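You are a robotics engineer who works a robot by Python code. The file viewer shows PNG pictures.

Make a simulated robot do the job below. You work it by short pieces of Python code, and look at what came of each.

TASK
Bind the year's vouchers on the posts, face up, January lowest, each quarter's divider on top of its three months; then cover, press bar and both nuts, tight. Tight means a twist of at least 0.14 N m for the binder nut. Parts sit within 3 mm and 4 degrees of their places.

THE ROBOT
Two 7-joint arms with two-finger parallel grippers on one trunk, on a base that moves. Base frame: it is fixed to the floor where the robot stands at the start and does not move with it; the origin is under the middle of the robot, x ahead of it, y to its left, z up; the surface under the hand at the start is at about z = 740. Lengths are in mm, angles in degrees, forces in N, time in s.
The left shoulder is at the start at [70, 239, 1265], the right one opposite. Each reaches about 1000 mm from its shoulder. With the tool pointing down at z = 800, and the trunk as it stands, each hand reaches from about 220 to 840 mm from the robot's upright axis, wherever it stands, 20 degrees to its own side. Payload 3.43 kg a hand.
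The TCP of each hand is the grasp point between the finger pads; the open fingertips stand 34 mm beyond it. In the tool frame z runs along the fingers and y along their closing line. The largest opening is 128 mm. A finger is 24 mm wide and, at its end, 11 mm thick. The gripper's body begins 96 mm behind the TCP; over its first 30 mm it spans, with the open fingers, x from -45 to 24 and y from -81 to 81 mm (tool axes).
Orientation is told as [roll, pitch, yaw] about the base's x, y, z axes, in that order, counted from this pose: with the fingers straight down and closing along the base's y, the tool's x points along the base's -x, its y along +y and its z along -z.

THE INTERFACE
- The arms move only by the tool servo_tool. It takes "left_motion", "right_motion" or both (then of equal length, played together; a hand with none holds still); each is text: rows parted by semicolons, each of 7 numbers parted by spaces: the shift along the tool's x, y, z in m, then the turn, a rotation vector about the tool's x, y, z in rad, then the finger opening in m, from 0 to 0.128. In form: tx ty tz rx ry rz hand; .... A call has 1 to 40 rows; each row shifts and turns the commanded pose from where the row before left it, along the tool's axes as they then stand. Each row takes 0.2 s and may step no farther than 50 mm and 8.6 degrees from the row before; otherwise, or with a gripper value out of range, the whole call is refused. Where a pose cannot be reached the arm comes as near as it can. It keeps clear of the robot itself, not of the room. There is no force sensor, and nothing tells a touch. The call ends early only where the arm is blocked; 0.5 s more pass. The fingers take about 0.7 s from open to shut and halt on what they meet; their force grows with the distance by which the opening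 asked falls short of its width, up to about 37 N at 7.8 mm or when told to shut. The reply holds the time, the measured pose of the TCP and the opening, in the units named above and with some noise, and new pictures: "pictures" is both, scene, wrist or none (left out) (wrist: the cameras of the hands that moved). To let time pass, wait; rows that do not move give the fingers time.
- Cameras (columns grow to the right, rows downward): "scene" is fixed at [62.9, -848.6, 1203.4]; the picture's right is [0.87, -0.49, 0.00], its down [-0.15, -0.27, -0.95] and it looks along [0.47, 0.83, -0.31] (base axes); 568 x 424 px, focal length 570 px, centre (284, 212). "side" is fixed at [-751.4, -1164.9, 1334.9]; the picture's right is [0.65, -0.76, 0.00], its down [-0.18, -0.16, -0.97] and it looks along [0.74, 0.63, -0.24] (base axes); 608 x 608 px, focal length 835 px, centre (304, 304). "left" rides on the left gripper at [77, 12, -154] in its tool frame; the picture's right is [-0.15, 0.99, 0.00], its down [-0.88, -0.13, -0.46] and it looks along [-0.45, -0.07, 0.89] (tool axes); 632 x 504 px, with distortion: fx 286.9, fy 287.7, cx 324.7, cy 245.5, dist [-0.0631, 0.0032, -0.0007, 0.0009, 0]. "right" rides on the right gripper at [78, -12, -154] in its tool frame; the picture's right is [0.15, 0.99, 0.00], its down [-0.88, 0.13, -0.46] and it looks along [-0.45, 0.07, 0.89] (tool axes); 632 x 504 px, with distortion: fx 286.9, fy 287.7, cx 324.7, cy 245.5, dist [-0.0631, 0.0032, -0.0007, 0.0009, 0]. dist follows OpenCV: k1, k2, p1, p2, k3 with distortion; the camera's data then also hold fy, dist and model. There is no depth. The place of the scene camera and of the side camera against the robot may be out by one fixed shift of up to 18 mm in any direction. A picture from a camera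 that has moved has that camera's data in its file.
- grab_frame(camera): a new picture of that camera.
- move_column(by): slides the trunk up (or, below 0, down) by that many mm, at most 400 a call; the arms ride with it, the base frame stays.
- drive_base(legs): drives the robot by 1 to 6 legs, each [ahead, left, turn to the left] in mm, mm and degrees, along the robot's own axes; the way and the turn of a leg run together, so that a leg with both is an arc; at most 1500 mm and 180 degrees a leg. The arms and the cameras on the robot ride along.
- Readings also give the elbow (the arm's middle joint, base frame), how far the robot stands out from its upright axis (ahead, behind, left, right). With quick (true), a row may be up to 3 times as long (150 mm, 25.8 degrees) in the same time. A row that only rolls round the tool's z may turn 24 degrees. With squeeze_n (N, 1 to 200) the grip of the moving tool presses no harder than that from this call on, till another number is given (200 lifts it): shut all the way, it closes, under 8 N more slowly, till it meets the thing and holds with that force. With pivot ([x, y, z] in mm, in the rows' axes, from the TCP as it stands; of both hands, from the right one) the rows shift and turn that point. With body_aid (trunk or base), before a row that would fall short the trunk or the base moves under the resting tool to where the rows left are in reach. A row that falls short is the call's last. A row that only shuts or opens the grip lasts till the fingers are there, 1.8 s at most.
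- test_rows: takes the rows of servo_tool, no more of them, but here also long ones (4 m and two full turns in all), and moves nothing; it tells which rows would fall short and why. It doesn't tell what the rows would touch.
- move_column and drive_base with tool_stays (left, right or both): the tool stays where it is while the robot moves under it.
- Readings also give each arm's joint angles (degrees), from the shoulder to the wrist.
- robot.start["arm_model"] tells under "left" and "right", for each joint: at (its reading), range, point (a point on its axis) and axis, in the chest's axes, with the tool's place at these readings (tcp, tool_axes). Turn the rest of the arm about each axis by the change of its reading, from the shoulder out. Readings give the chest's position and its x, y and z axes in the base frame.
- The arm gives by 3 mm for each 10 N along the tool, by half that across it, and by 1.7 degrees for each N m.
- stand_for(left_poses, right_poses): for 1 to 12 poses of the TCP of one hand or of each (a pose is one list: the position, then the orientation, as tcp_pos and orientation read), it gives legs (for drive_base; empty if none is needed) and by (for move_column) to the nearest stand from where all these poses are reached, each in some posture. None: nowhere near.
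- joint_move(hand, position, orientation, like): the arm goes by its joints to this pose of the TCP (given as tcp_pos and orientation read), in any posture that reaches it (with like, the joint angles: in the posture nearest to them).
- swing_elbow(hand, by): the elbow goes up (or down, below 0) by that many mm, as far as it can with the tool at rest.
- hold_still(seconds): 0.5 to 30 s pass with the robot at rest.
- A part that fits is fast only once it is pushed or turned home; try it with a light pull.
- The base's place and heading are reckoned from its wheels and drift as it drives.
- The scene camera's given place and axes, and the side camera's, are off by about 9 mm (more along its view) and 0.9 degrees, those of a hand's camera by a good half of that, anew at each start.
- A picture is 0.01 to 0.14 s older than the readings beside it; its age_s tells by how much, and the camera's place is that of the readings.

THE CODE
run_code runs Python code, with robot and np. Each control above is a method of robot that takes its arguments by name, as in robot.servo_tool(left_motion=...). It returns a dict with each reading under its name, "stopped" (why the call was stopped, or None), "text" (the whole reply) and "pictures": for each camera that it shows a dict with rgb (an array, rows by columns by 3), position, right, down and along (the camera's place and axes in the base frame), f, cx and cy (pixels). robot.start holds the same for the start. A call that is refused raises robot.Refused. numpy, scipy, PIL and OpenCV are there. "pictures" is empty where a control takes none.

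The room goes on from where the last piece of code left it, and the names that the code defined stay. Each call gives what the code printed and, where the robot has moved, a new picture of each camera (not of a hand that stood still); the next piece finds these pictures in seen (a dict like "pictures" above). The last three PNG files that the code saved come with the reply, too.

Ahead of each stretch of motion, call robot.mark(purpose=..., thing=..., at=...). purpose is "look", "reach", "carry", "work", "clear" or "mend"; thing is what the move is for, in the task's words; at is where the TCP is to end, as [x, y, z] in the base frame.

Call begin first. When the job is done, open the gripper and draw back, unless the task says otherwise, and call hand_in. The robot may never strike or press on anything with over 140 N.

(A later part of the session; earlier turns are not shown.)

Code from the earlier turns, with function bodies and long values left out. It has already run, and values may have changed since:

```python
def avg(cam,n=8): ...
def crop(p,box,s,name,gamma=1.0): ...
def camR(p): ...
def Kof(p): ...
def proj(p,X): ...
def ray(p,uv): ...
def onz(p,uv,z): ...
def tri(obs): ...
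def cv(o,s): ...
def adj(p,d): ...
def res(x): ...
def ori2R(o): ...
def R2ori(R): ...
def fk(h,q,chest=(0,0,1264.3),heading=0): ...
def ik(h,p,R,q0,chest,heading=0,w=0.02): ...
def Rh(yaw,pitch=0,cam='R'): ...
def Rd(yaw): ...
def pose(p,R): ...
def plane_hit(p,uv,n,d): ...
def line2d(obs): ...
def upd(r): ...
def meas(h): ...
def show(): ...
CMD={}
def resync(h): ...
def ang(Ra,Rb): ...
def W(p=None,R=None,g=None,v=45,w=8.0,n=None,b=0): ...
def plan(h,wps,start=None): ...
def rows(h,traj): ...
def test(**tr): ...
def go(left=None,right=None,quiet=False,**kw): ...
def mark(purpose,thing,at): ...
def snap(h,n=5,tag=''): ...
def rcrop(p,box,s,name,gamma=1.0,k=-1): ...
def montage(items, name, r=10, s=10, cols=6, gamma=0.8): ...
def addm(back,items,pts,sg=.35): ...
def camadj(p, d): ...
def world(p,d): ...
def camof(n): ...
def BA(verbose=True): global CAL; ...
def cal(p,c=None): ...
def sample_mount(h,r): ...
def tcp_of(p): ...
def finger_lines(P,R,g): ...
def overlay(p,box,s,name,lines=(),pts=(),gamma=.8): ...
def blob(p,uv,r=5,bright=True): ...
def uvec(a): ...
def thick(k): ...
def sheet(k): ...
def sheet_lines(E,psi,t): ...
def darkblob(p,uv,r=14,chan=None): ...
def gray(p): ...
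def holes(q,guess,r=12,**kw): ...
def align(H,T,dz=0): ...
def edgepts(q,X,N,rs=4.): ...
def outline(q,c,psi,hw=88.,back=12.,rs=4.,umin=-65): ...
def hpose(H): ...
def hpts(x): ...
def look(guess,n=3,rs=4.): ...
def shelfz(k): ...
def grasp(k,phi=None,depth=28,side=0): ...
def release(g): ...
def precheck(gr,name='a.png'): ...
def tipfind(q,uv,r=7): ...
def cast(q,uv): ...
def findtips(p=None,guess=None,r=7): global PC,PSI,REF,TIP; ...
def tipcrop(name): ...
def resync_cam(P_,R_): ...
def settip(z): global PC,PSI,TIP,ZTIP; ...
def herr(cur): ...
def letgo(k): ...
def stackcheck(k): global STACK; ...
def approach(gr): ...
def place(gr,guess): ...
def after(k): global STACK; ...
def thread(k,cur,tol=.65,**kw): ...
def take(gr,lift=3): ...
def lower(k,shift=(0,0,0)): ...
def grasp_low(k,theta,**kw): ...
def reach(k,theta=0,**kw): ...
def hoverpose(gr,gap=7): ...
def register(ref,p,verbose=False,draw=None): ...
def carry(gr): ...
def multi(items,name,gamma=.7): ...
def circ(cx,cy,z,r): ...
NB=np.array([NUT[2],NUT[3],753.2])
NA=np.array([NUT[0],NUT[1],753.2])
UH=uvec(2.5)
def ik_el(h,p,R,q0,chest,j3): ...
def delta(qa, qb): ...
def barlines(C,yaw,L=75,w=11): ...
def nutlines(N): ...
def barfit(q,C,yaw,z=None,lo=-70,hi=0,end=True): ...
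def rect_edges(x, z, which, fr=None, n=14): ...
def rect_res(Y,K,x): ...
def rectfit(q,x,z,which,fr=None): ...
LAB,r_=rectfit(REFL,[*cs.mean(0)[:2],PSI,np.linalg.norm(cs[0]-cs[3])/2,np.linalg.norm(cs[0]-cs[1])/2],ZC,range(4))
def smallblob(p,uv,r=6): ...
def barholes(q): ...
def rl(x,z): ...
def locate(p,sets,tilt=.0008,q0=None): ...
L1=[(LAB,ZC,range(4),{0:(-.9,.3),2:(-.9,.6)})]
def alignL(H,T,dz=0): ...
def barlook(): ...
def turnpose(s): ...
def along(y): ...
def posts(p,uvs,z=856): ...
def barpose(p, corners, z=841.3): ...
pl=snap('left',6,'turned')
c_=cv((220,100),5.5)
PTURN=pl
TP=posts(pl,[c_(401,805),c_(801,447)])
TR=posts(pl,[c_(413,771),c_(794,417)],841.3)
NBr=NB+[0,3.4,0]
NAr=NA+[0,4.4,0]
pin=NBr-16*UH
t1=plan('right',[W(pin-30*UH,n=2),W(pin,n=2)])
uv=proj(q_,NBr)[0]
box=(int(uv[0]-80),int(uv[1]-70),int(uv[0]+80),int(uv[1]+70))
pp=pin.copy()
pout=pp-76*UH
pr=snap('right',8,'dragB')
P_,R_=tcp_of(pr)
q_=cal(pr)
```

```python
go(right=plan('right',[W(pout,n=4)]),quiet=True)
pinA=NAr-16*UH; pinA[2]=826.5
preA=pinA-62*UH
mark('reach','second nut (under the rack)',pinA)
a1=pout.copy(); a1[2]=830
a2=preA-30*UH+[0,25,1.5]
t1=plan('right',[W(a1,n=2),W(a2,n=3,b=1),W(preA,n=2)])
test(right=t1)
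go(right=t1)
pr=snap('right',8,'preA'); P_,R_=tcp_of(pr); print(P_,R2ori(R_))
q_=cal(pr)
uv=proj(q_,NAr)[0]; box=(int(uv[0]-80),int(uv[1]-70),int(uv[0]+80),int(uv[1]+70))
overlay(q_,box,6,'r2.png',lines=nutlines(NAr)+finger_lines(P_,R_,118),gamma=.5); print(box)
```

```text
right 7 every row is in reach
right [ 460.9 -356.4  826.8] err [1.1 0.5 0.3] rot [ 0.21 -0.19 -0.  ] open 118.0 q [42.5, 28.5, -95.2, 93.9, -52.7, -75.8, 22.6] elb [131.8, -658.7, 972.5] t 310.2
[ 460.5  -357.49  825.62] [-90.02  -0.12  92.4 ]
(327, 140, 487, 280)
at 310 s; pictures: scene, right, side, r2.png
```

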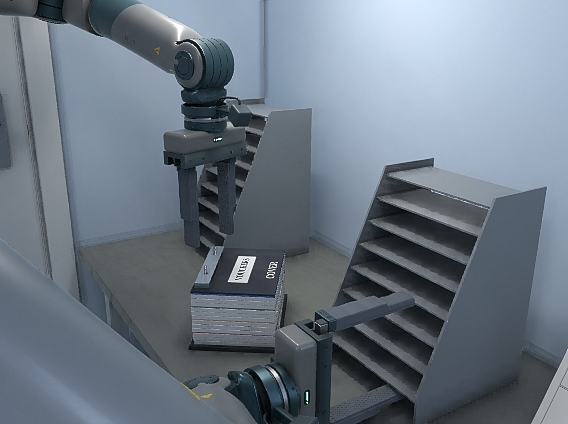

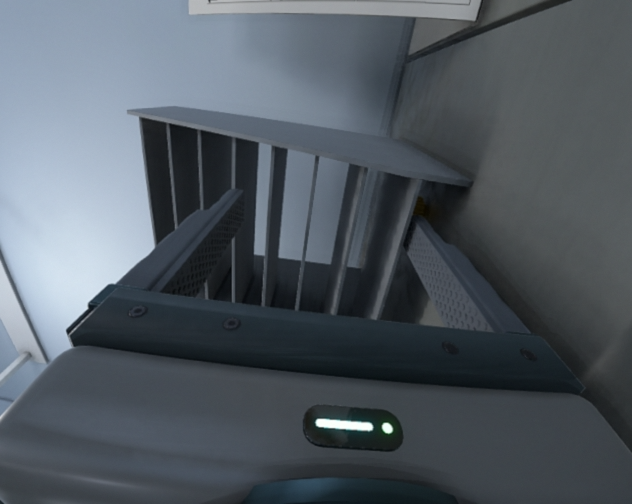

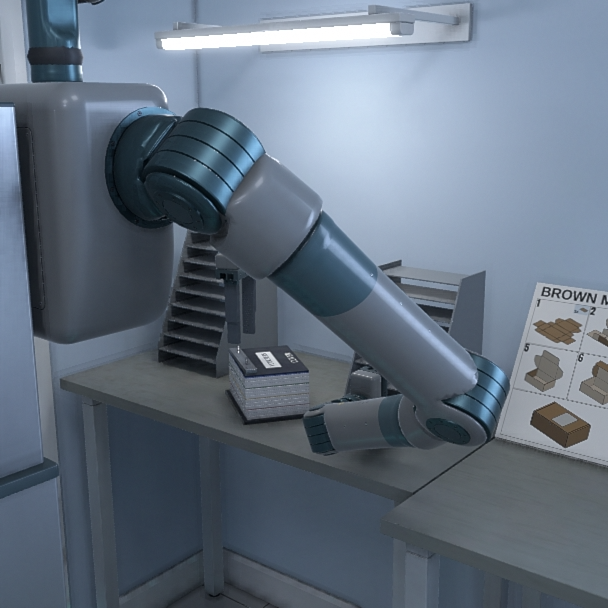

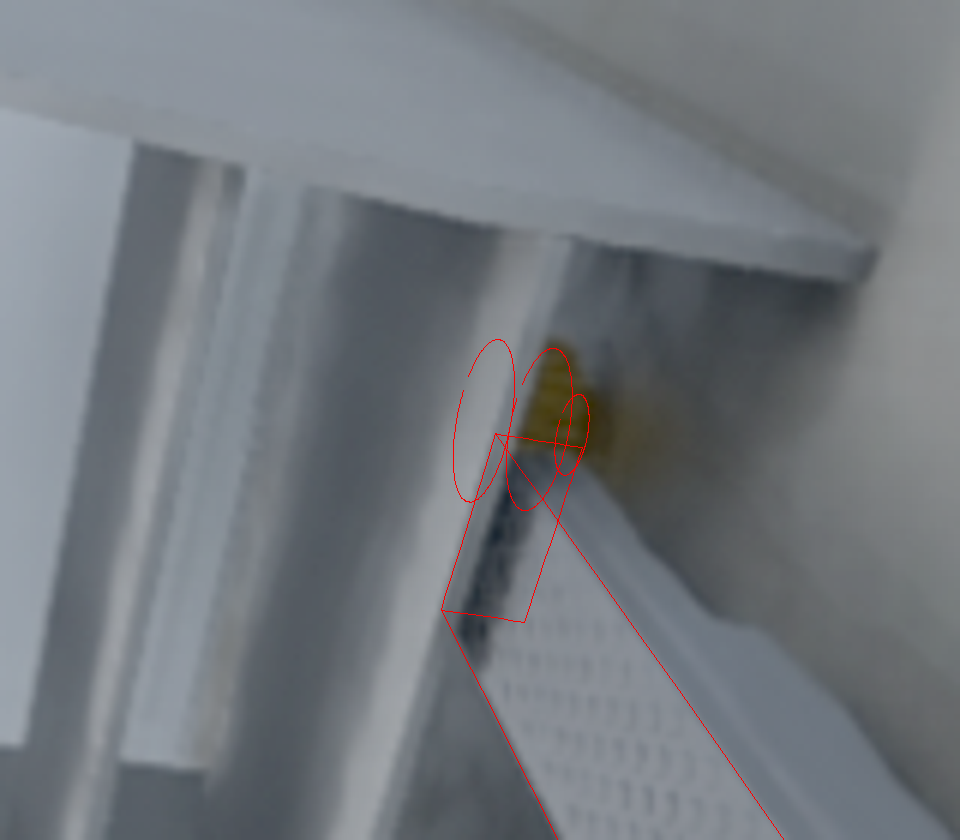

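```python
pinA[2]=827.0
go(right=plan('right',[W(pinA,n=3)]),quiet=True)
pp=pinA.copy(); pp[2]=819.8
poutA=pp-103*UH
mark('work','second nut (draw it out from under the rack)',poutA)
go(right=plan('right',[W(pp,n=2),W(pp,n=1),W(pp-12*UH,n=2),W(poutA,n=8)]))
pr=snap('right',6,'dragA'); P_,R_=tcp_of(pr); print(P_,R2ori(R_))
q_=cal(pr); box=(351, 172, 511, 312)
overlay(q_,box,6,'r2.png',lines=nutlines(NAr-103*UH)+finger_lines(P_,R_,118),gamma=.5)
a1=poutA.copy(); a1[2]=832
for tgt,RR in [((280,-440,880),Rh(2.5,15)),((290,-470,900),Rh(2.5,30))]:
    test(right=plan('right',[W(a1,n=2),W(tgt,RR,v=45)]))
```

```text
right [ 419.8 -356.5  823.4] err [1.  2.2 3.6] rot [ 0.33 -0.69 -0.  ] open 117.4 q [39.9, 29.8, -96.5, 98.2, -55.5, -79.8, 21.4] elb [115.3, -664.8, 965.2] t 314.2
[ 420.24 -357.45  823.25] [-90.6   -0.18  92.45]
right 6 every row is in reach
right 7 every row is in reach
at 314 s; pictures: scene, right, side, r2.png
```

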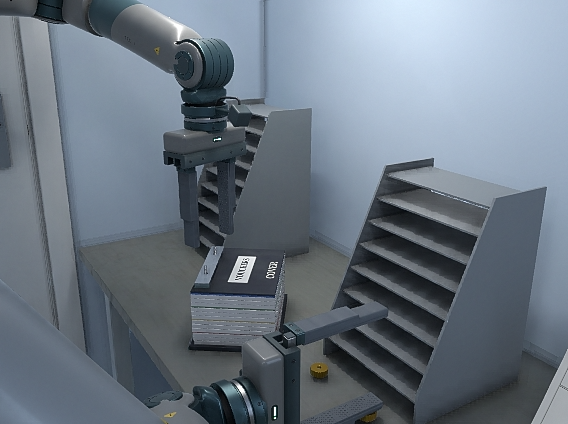

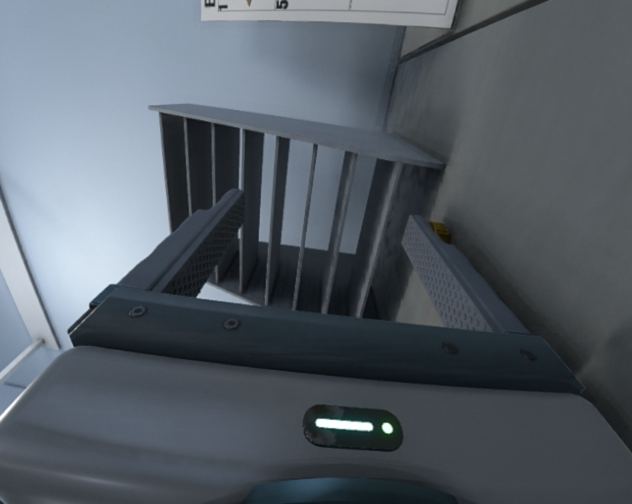

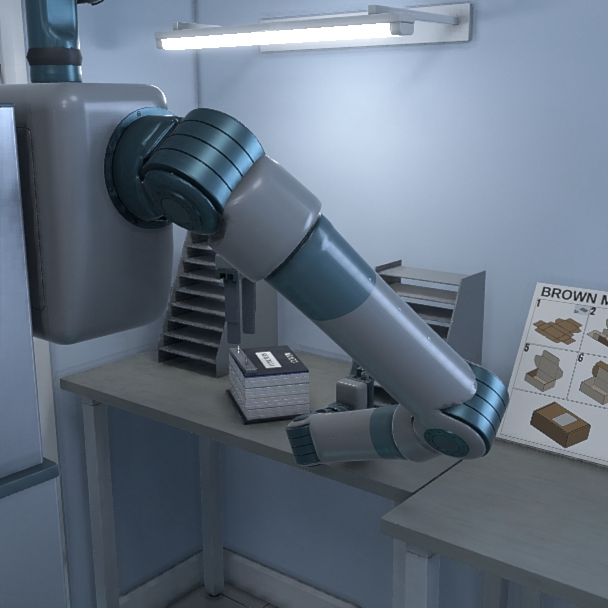

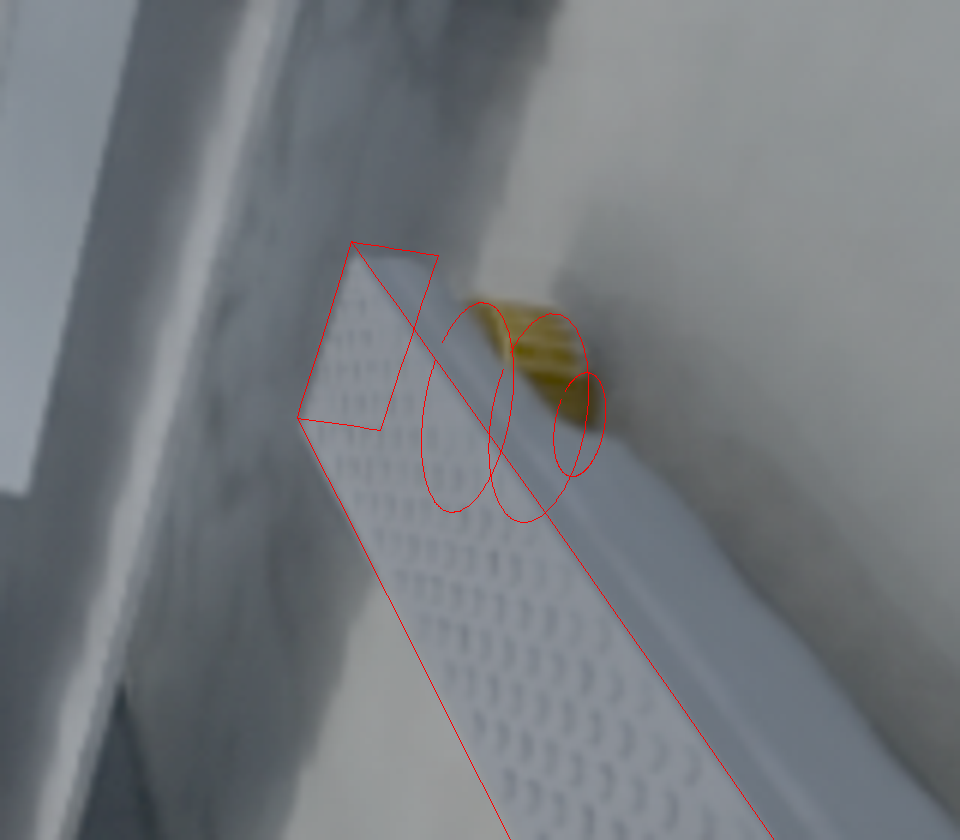

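```python
tgt=np.array([290,-470,900.])
mark('clear','second nut',tgt)
go(right=plan('right',[W(a1,n=2),W(a1+[-25,-12,14],n=1),W(tgt,Rh(2.5,30),v=45)]))
pr=snap('right',6,'park'); ps=avg('scene',6)
NB1=NBr-76*UH+[1,0,0]; NA1=NAr-103*UH+[1,0,0]
qs=cal(ps,'scene'); print(proj(qs,[NB1,NA1]))
overlay(qs,(280,340,420,424),8,'s.png',lines=nutlines(NB1)+nutlines(NA1),gamma=.7)
print(proj(cal(pr),[NB1,NA1]))
overlay(cal(pr),(0,0,632,504),2,'r.png',lines=nutlines(NB1)+nutlines(NA1),gamma=.7)
```

```text
right [ 289.5 -470.5  901.8] err [-0.5 -0.5  1.8] rot [ 0.4  -0.08  0.2 ] open 118.1 q [44.4, 54.7, -93.9, 141.7, -19.2, -85.5, 2.3] elb [62.3, -811.9, 1068.0] t 316.1
[[317.31 367.12]
 [363.33 410.25]]
[[335.9  301.13]
 [350.41 244.64]]
at 316 s; pictures: scene, right, side, s.png, r.png
```

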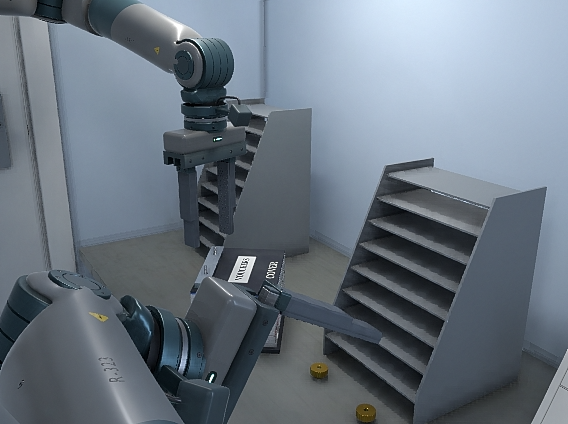

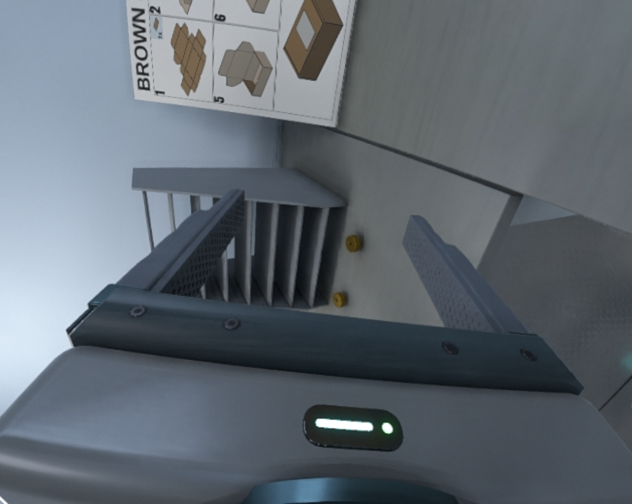

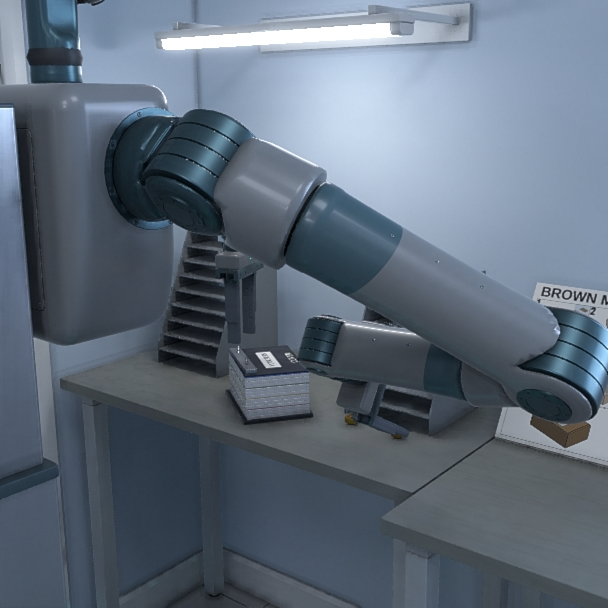

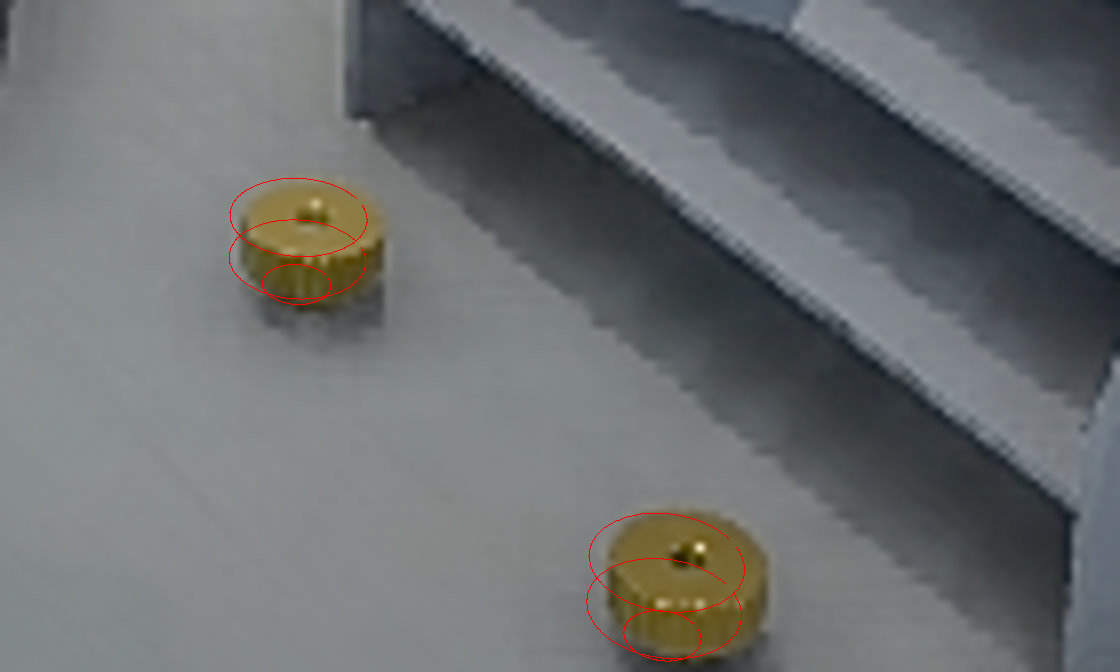

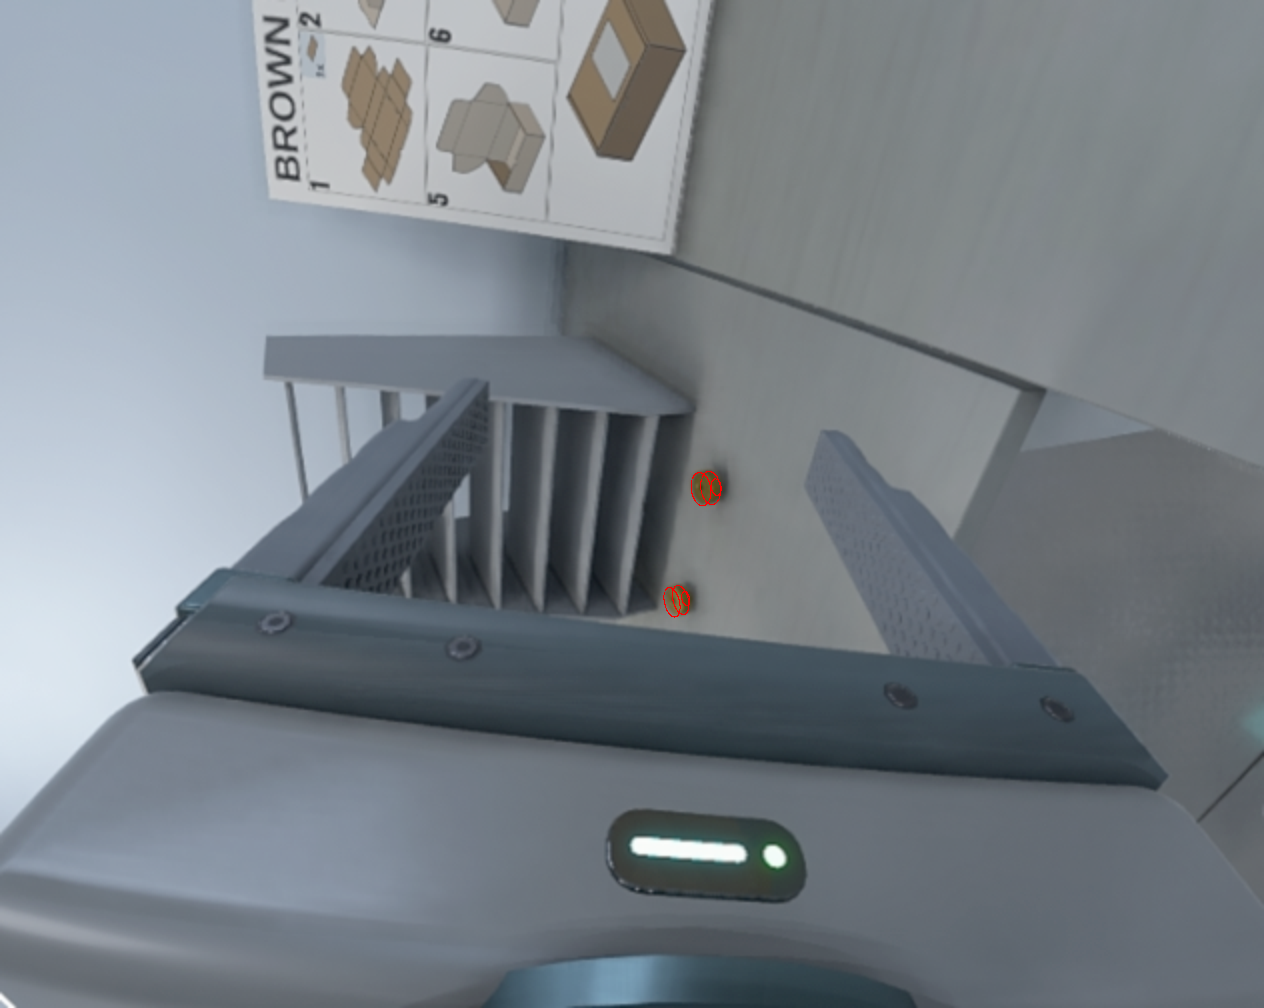

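```python
CMD['left']=(CMD['left'][0],CMD['left'][1])
YG=93
pg=np.array([436.0,-251.5,777.0]); pre=pg+[0,0,24]
mark('reach','first nut',pg)
t1=plan('left',[W((424,-215,905),Rd(YG),40,v=42,b=1),W((436,-251.5,860),v=35,b=1),W(pre,v=30)])
test(left=t1)
go(left=t1)
pl=snap('left',8,'preB'); P_,R_=tcp_of(pl); print(P_,R2ori(R_))
q_=cal(pl); box=(270,180,390,290)
overlay(q_,box,9,'l.png',lines=nutlines(NB1)+finger_lines(P_,R_,40),gamma=.6)
```

```text
left 9 every row is in reach
left [ 435.3 -253.9  800.8] err [-0.7 -2.4 -0.2] rot [ 0.1   0.01 -0.2 ] open 40.1 q [79.3, 7.3, -109.8, 72.8, -94.7, 66.8, -19.1] elb [286.7, 21.6, 1172.2] t 319.0
[ 435.73 -253.87  801.25] [ 0.1  -0.2  92.88]
at 319 s; pictures: scene, left, side, l.png
```

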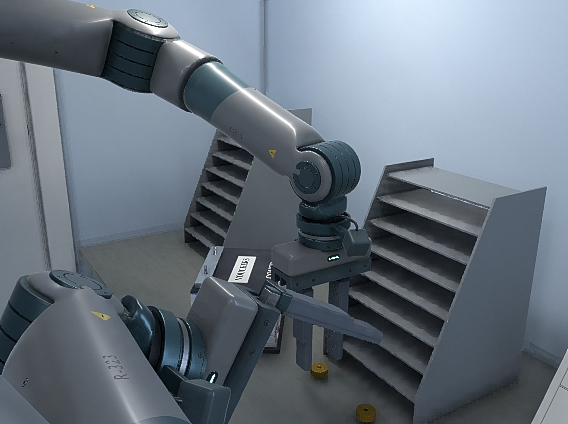

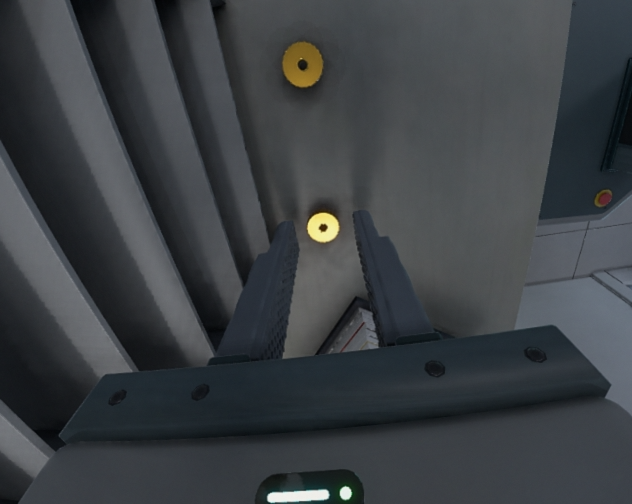

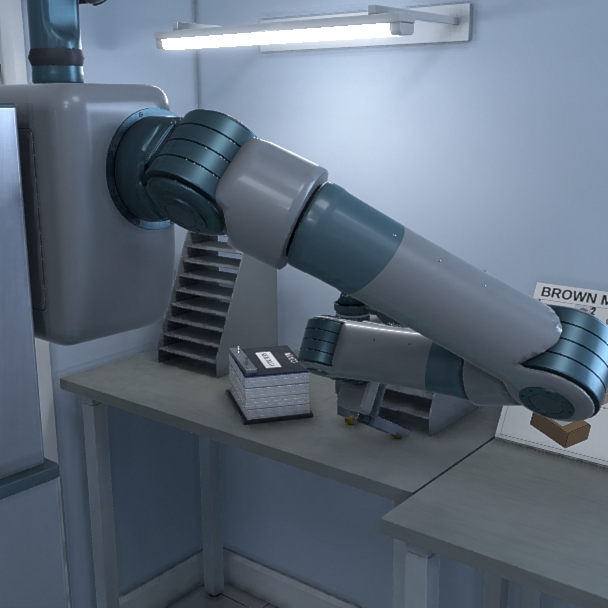

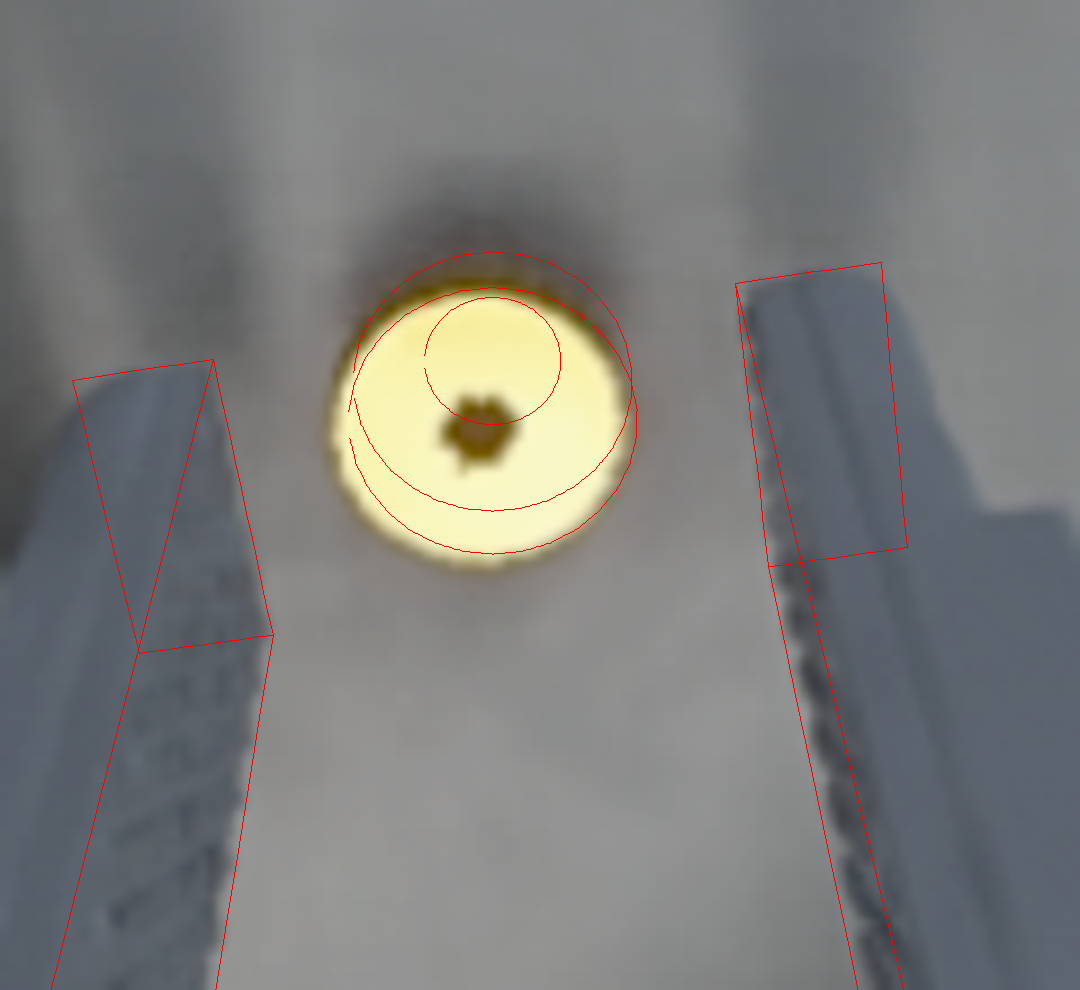

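```python
def nutcentre(p,uv,r=26):
    # centroid of the dark hole inside the bright brass top
    x0,y0=int(uv[0])-6,int(uv[1])-6; g=p['rgb'][y0:y0+13,x0:x0+13].astype(float)[:,:,:2].mean(2)
    Y,X=np.mgrid[0:13,0:13]; bg=np.median(g[np.hypot(X-6,Y-6)>5]); m=np.clip(bg-g-10,0,None)
    return np.array([x0+.5+(m*X).sum()/m.sum(),y0+.5+(m*Y).sum()/m.sum()])
uv=nutcentre(pl,(323.4,227.8)); print(uv)
NB1=onz(q_,[uv],753.2)[0]; NA1=onz(q_,[(303,65)],753.2)[0]; print(NB1,NA1,(NB1-P_)@R_)
err=P_-CMD['left'][0]; print(err)
pg=np.array([NB1[0]-err[0],NB1[1]-err[1]*0.8,777.2])
go(left=plan('left',[W(pg+[0,0,10],g=36,n=1),W(pg,n=2)]))
pl=snap('left',8,'atB'); P_,R_=tcp_of(pl); print(P_,R2ori(R_))
q_=cal(pl)
overlay(q_,box,9,'l.png',lines=nutlines(NB1)+finger_lines(P_,R_,36),pts=[P_+R_@[0,0,P_[2]-753.2]],gamma=.6)
uv=nutcentre(pl,proj(q_,NB1)[0]); X=onz(q_,[uv],753.2)[0]; print(uv,X,(X-P_)@R_)
```

```text
[323.29 227.83]
[ 437.34 -250.69  753.2 ] [ 438.33 -356.87  753.2 ] [-2.93 -1.85 48.06]
[-0.27 -2.37  0.25]
left [ 436.3 -251.3  775.2] err [-1.3 -2.5 -2. ] rot [ 0.19  0.11 -0.3 ] open 36.3 q [77.2, 6.6, -110.3, 69.9, -95.4, 65.5, -20.8] elb [282.9, 13.0, 1160.3] t 320.0
[ 437.07 -251.1   777.8 ] [ 0.27 -0.27 93.01]
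[325.28 237.03] [ 436.84 -251.29  753.2 ] [ 0.29  0.12 24.6 ]
at 320 s; pictures: scene, left, side, l.png
```

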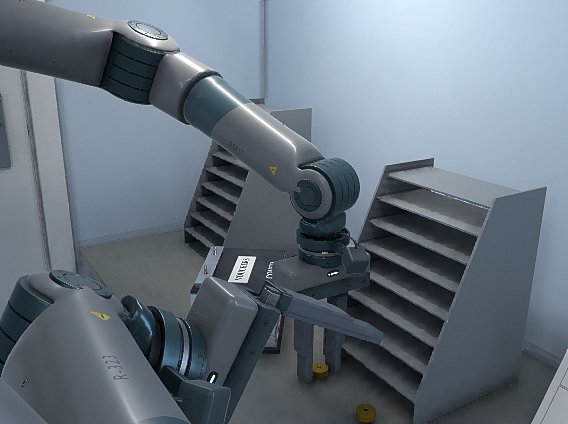

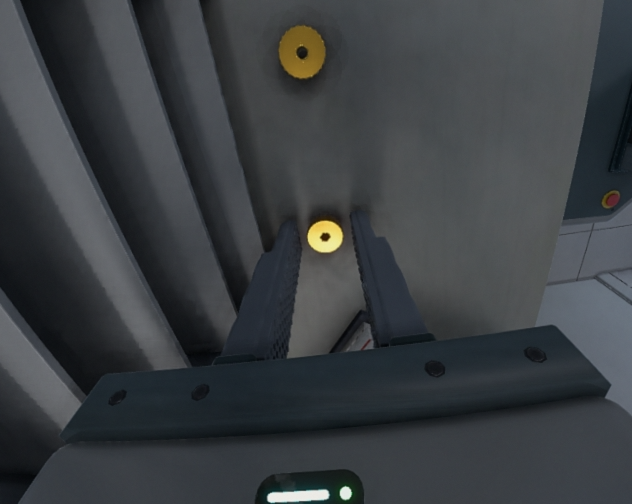

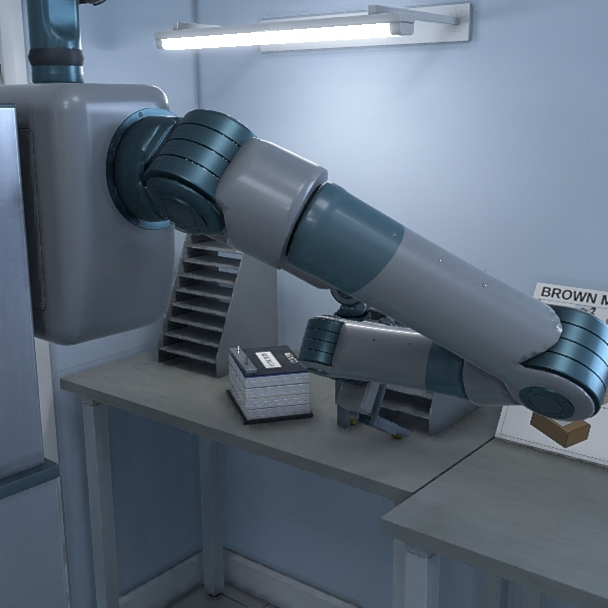

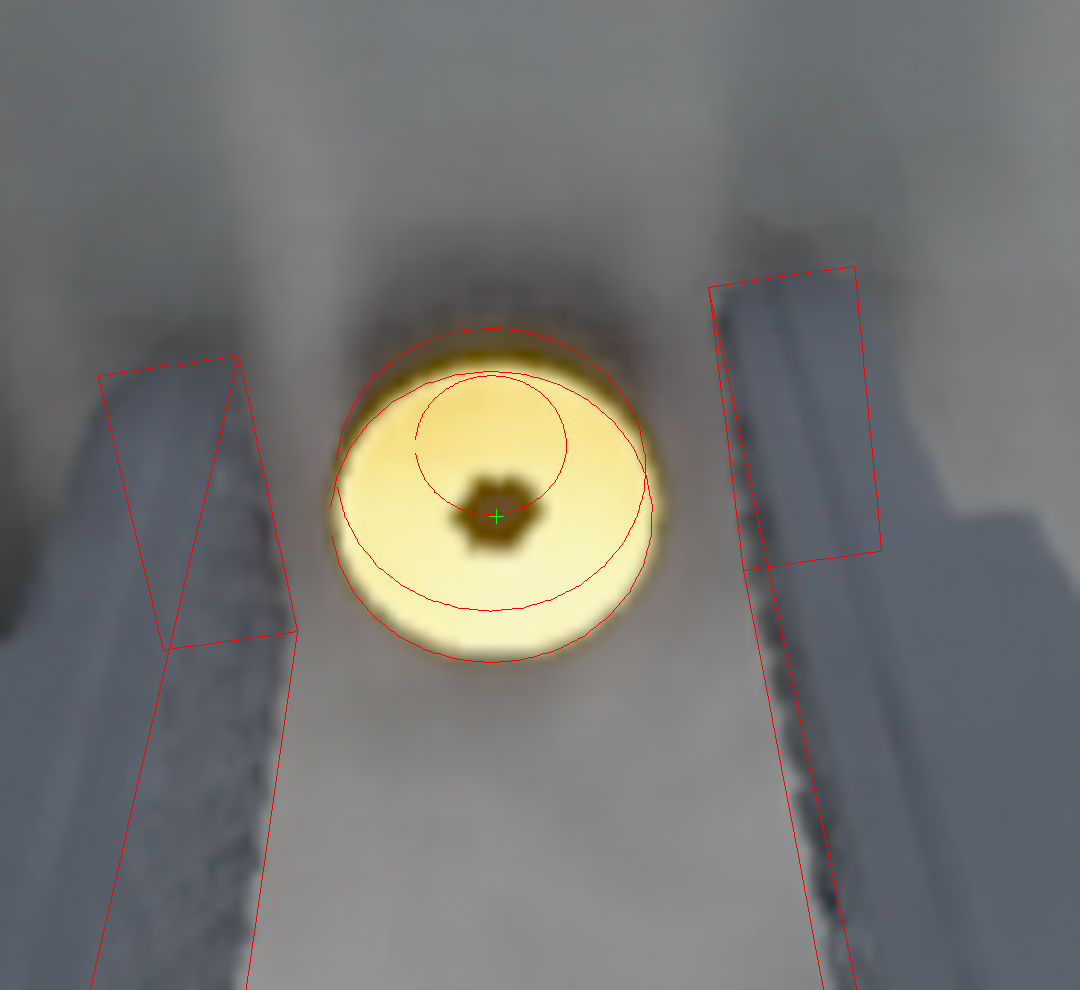

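```python
go(left=plan('left',[W(g=10,n=1)]))
pgrip=snap('left',6,'gripB'); P_,R_=tcp_of(pgrip); ZG=P_[2]; print(P_)
uv0=nutcentre(pgrip,(325.3,237)); X=onz(cal(pgrip),[uv0],753.2)[0]; print(uv0,(X-P_)@R_)
POST=(TP+TR)/2; POST[:,2]=856; print(POST)
hov=POST[0]+[0,0,38.2+13]
mark('carry','first nut',POST[0]+[0,0,36])
p0=CMD['left'][0]
t1=plan('left',[W(p0+[-2,0,22],n=1),W(p0+[-12,4,95],Rd(100),n=2,b=1),W((418,-215,912),Rd(125),n=3,b=1),W(hov+[0,0,6],Rd(255),n=16),W(hov,Rd(270),n=2)])
test(left=t1)
go(left=t1)
pl=snap('left',10,'hov1'); P_,R_=tcp_of(pl); print(P_,R2ori(R_))
q_=cal(pl)
overlay(q_,(220,130,440,320),5.5,'l.png',pts=list(POST)+[POST[0]-[0,0,14.7],POST[1]-[0,0,14.7]],gamma=.7)
print(nutcentre(pl,uv0))
```

```text
left [ 436.5 -250.5  775.9] err [-1.1 -1.7 -1.3] rot [ 0.19  0.11 -0.3 ] open 22.3 q [77.1, 6.6, -110.3, 69.7, -95.3, 65.5, -21.0] elb [280.6, 15.4, 1157.4] t 320.5
[ 438.38 -251.54  777.05]
[325.51 237.49] [ 0.28  0.28 23.85]
[[388.4    2.13 856.  ]
 [345.17 -65.16 856.  ]]
left 24 every row is in reach
left [389.1   0.4 907.5] err [ 0.7 -1.7  0.3] rot [ 0.3 -0.  -0.5] open 22.3 q [89.0, 42.4, -108.0, 102.6, -95.3, 72.1, 150.4] elb [202.0, 263.5, 1253.2] t 325.8
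[390.19   0.72 907.89] [  0.13   0.21 -90.26]
[325.33 237.55]
at 326 s; pictures: scene, left, side, l.png
```

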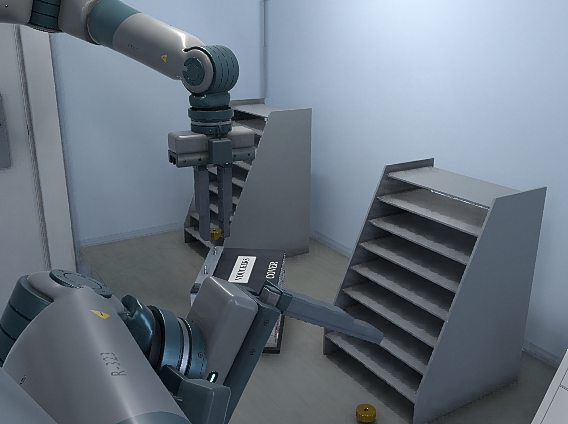

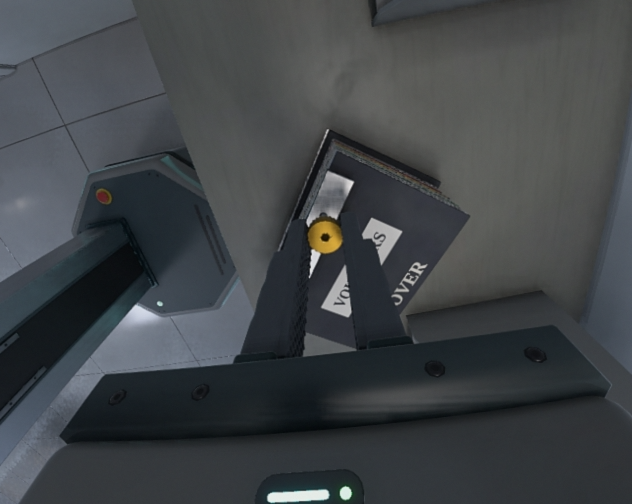

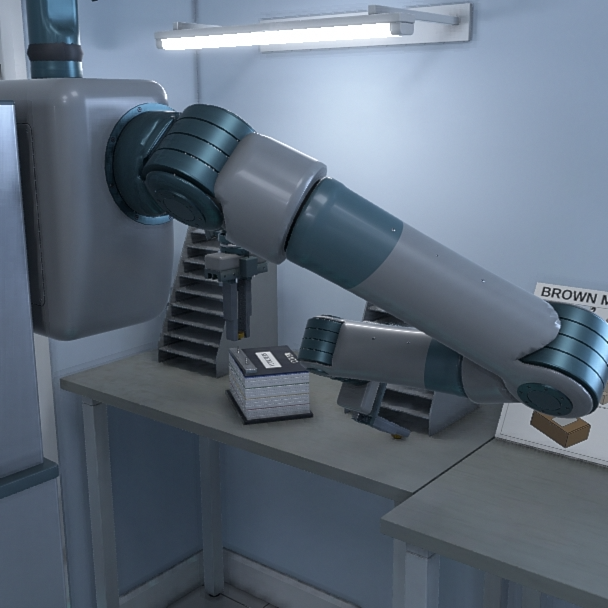

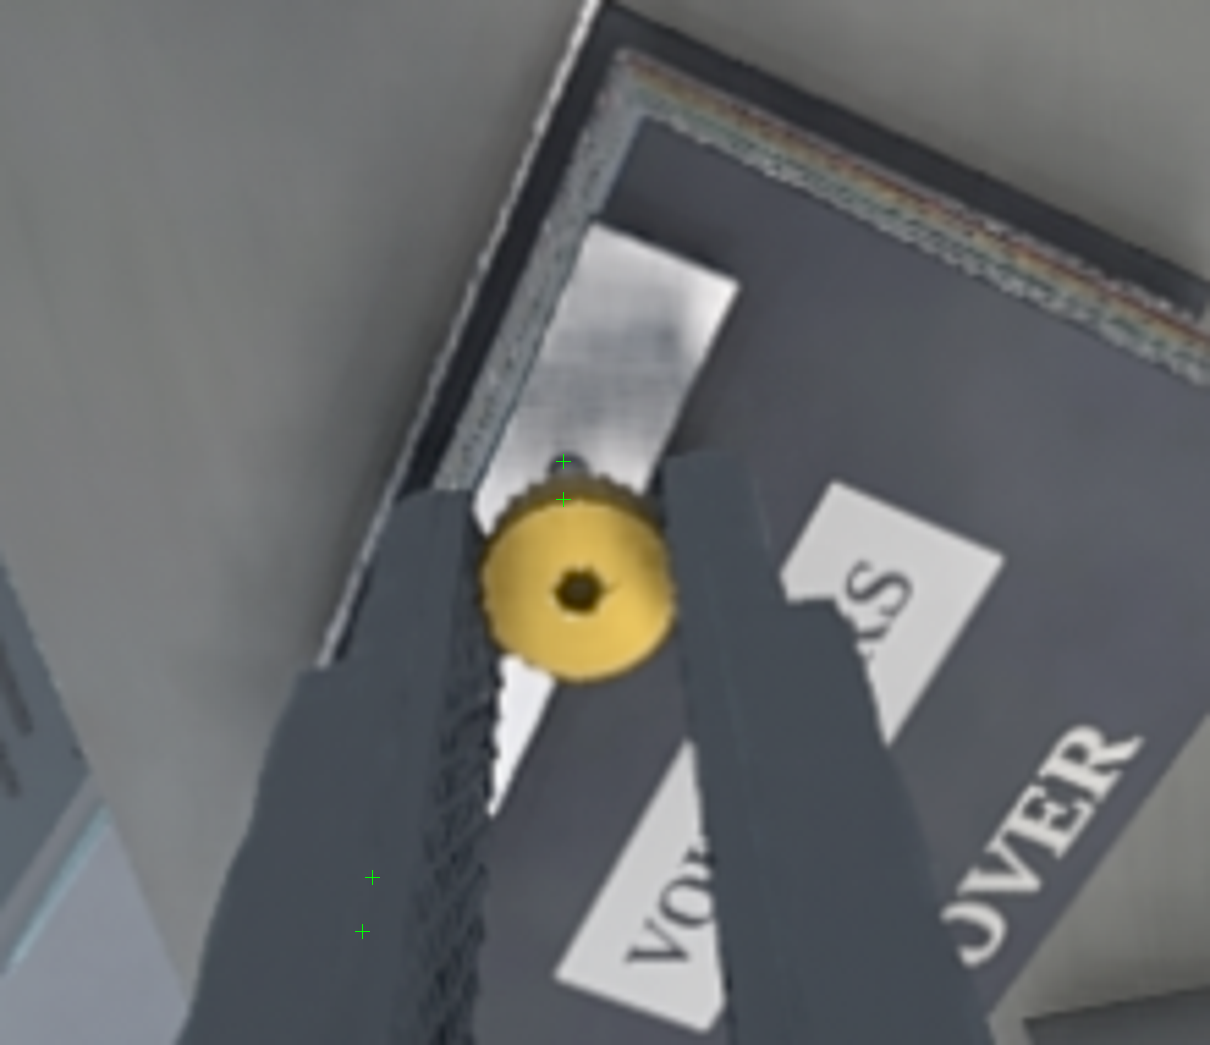

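```python
print(LAB,L1)
crop(pl,(295,160,365,260),12,'l.png',gamma=.8)
crop(PTURN,(280,160,385,260),11,'l2.png',gamma=.8)
```

```text
[331.67 -39.19   2.94  15.23  51.93] [(array([331.67, -39.19,   2.94,  15.23,  51.93]), 835.2, range(0, 4), {0: (-0.9, 0.3), 2: (-0.9, 0.6)})]
at 326 s; pictures: l.png, l2.png
```

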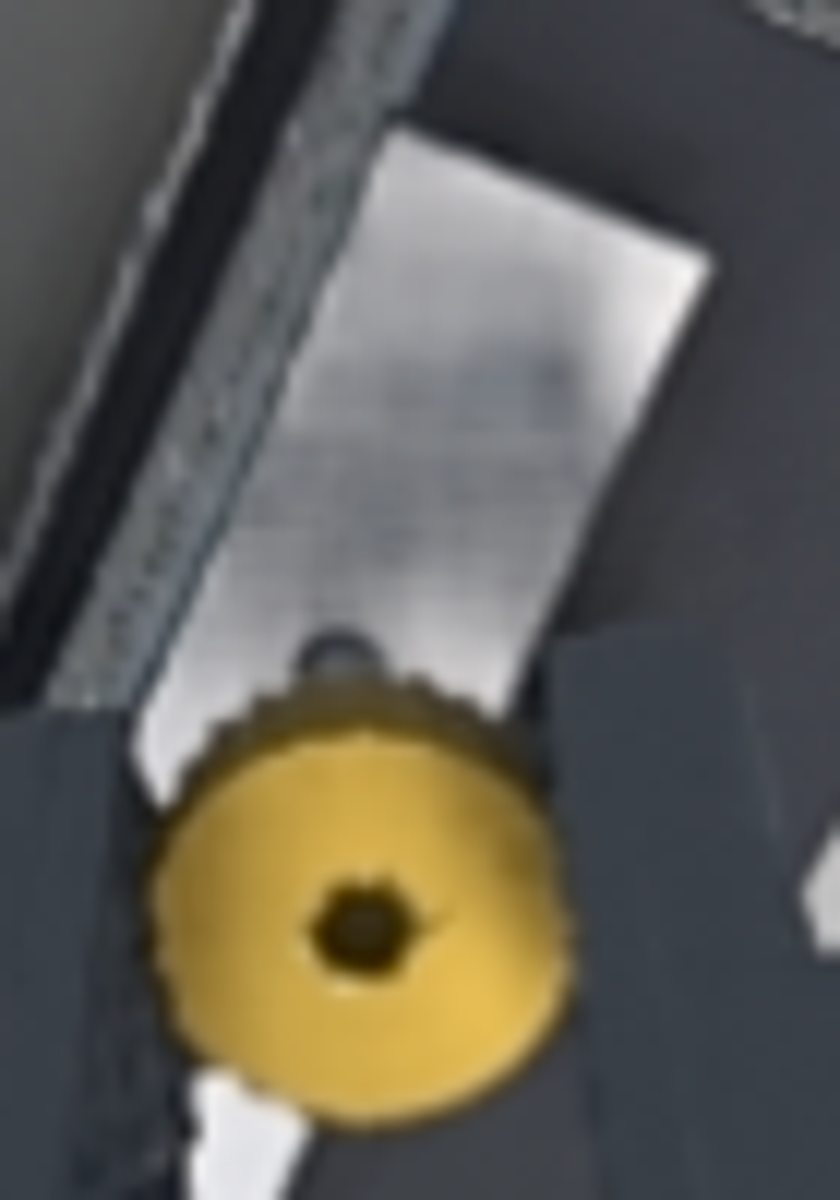

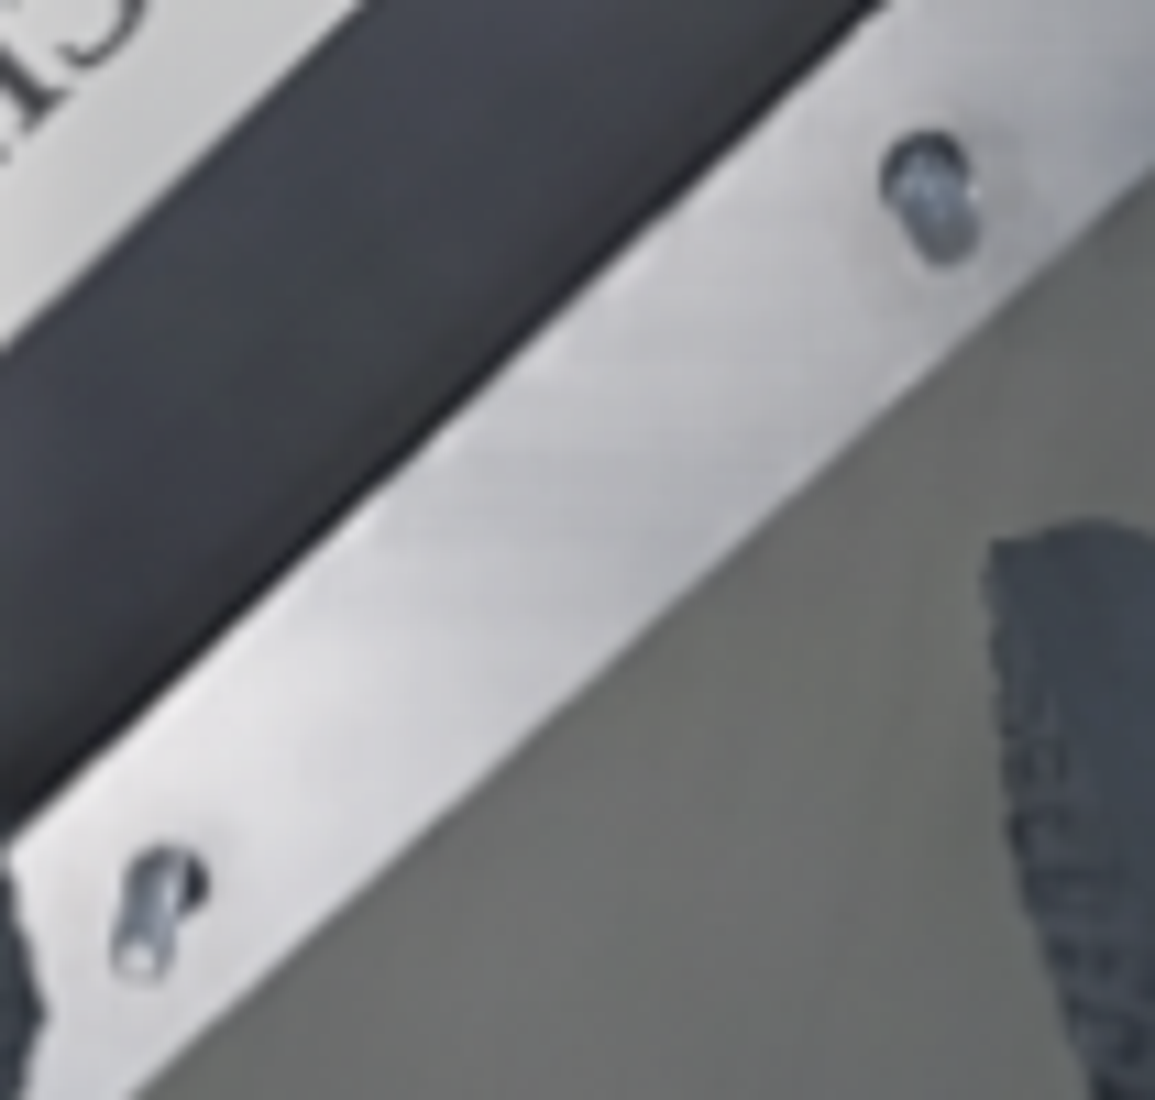

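```python
qT=cal(PTURN); c_=cv((220,100),5.5)
cs=onz(qT,[c_(40,502),c_(190,640),c_(686,163)],835.2); ctr=(cs[0]+cs[2])/2
LAB2,res=rectfit(qT,[ctr[0],ctr[1],147.3,15.23,51.93],835.2,range(4),{}); print(LAB2,res)
c_=cv((280,160),11)
for z in (854,855,856): T_=posts(PTURN,[c_(142,955),c_(945,233)],z)
for z in (841.3,842): posts(PTURN,[c_(166,886),c_(927,177)],z)
TIP2=onz(qT,[c_(142,955),c_(945,233)],855.0); HOLE2=onz(qT,[c_(166,886),c_(927,177)],841.5)
overlay(qT,(280,160,385,260),11,'l2.png',lines=[circ(*t,2.5)[::24] for t in TIP2]+[circ(t[0],t[1],841.5,2.5)[::24] for t in TIP2]+[circ(*t,3.5)[::24] for t in HOLE2])
X,N,K=rect_edges(LAB2,835.2,range(4),{})
overlay(cal(pl),(220,130,440,320),5.5,'l.png',pts=list(X[::3]),gamma=.7)
```

```text
[410.21 -60.24 145.9   15.25  51.97] 0.014
[[388.7, 3.0, 854.0], [344.9, -64.5, 854.0]] len 80.4 mid [366.8 -30.8 854. ] yaw 147.0
[[388.7, 2.4, 855.0], [345.1, -64.7, 855.0]] len 80.0 mid [366.9 -31.1 855. ] yaw 147.0
[[388.7, 1.9, 856.0], [345.3, -64.9, 856.0]] len 79.6 mid [367.  -31.5 856. ] yaw 147.0
[[388.0, 3.2, 841.3], [344.8, -65.3, 841.3]] len 80.9 mid [366.4 -31.1 841.3] yaw 147.8
[[388.0, 2.8, 842.0], [345.0, -65.4, 842.0]] len 80.7 mid [366.5 -31.3 842. ] yaw 147.8
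at 326 s; pictures: l2.png, l.png
```

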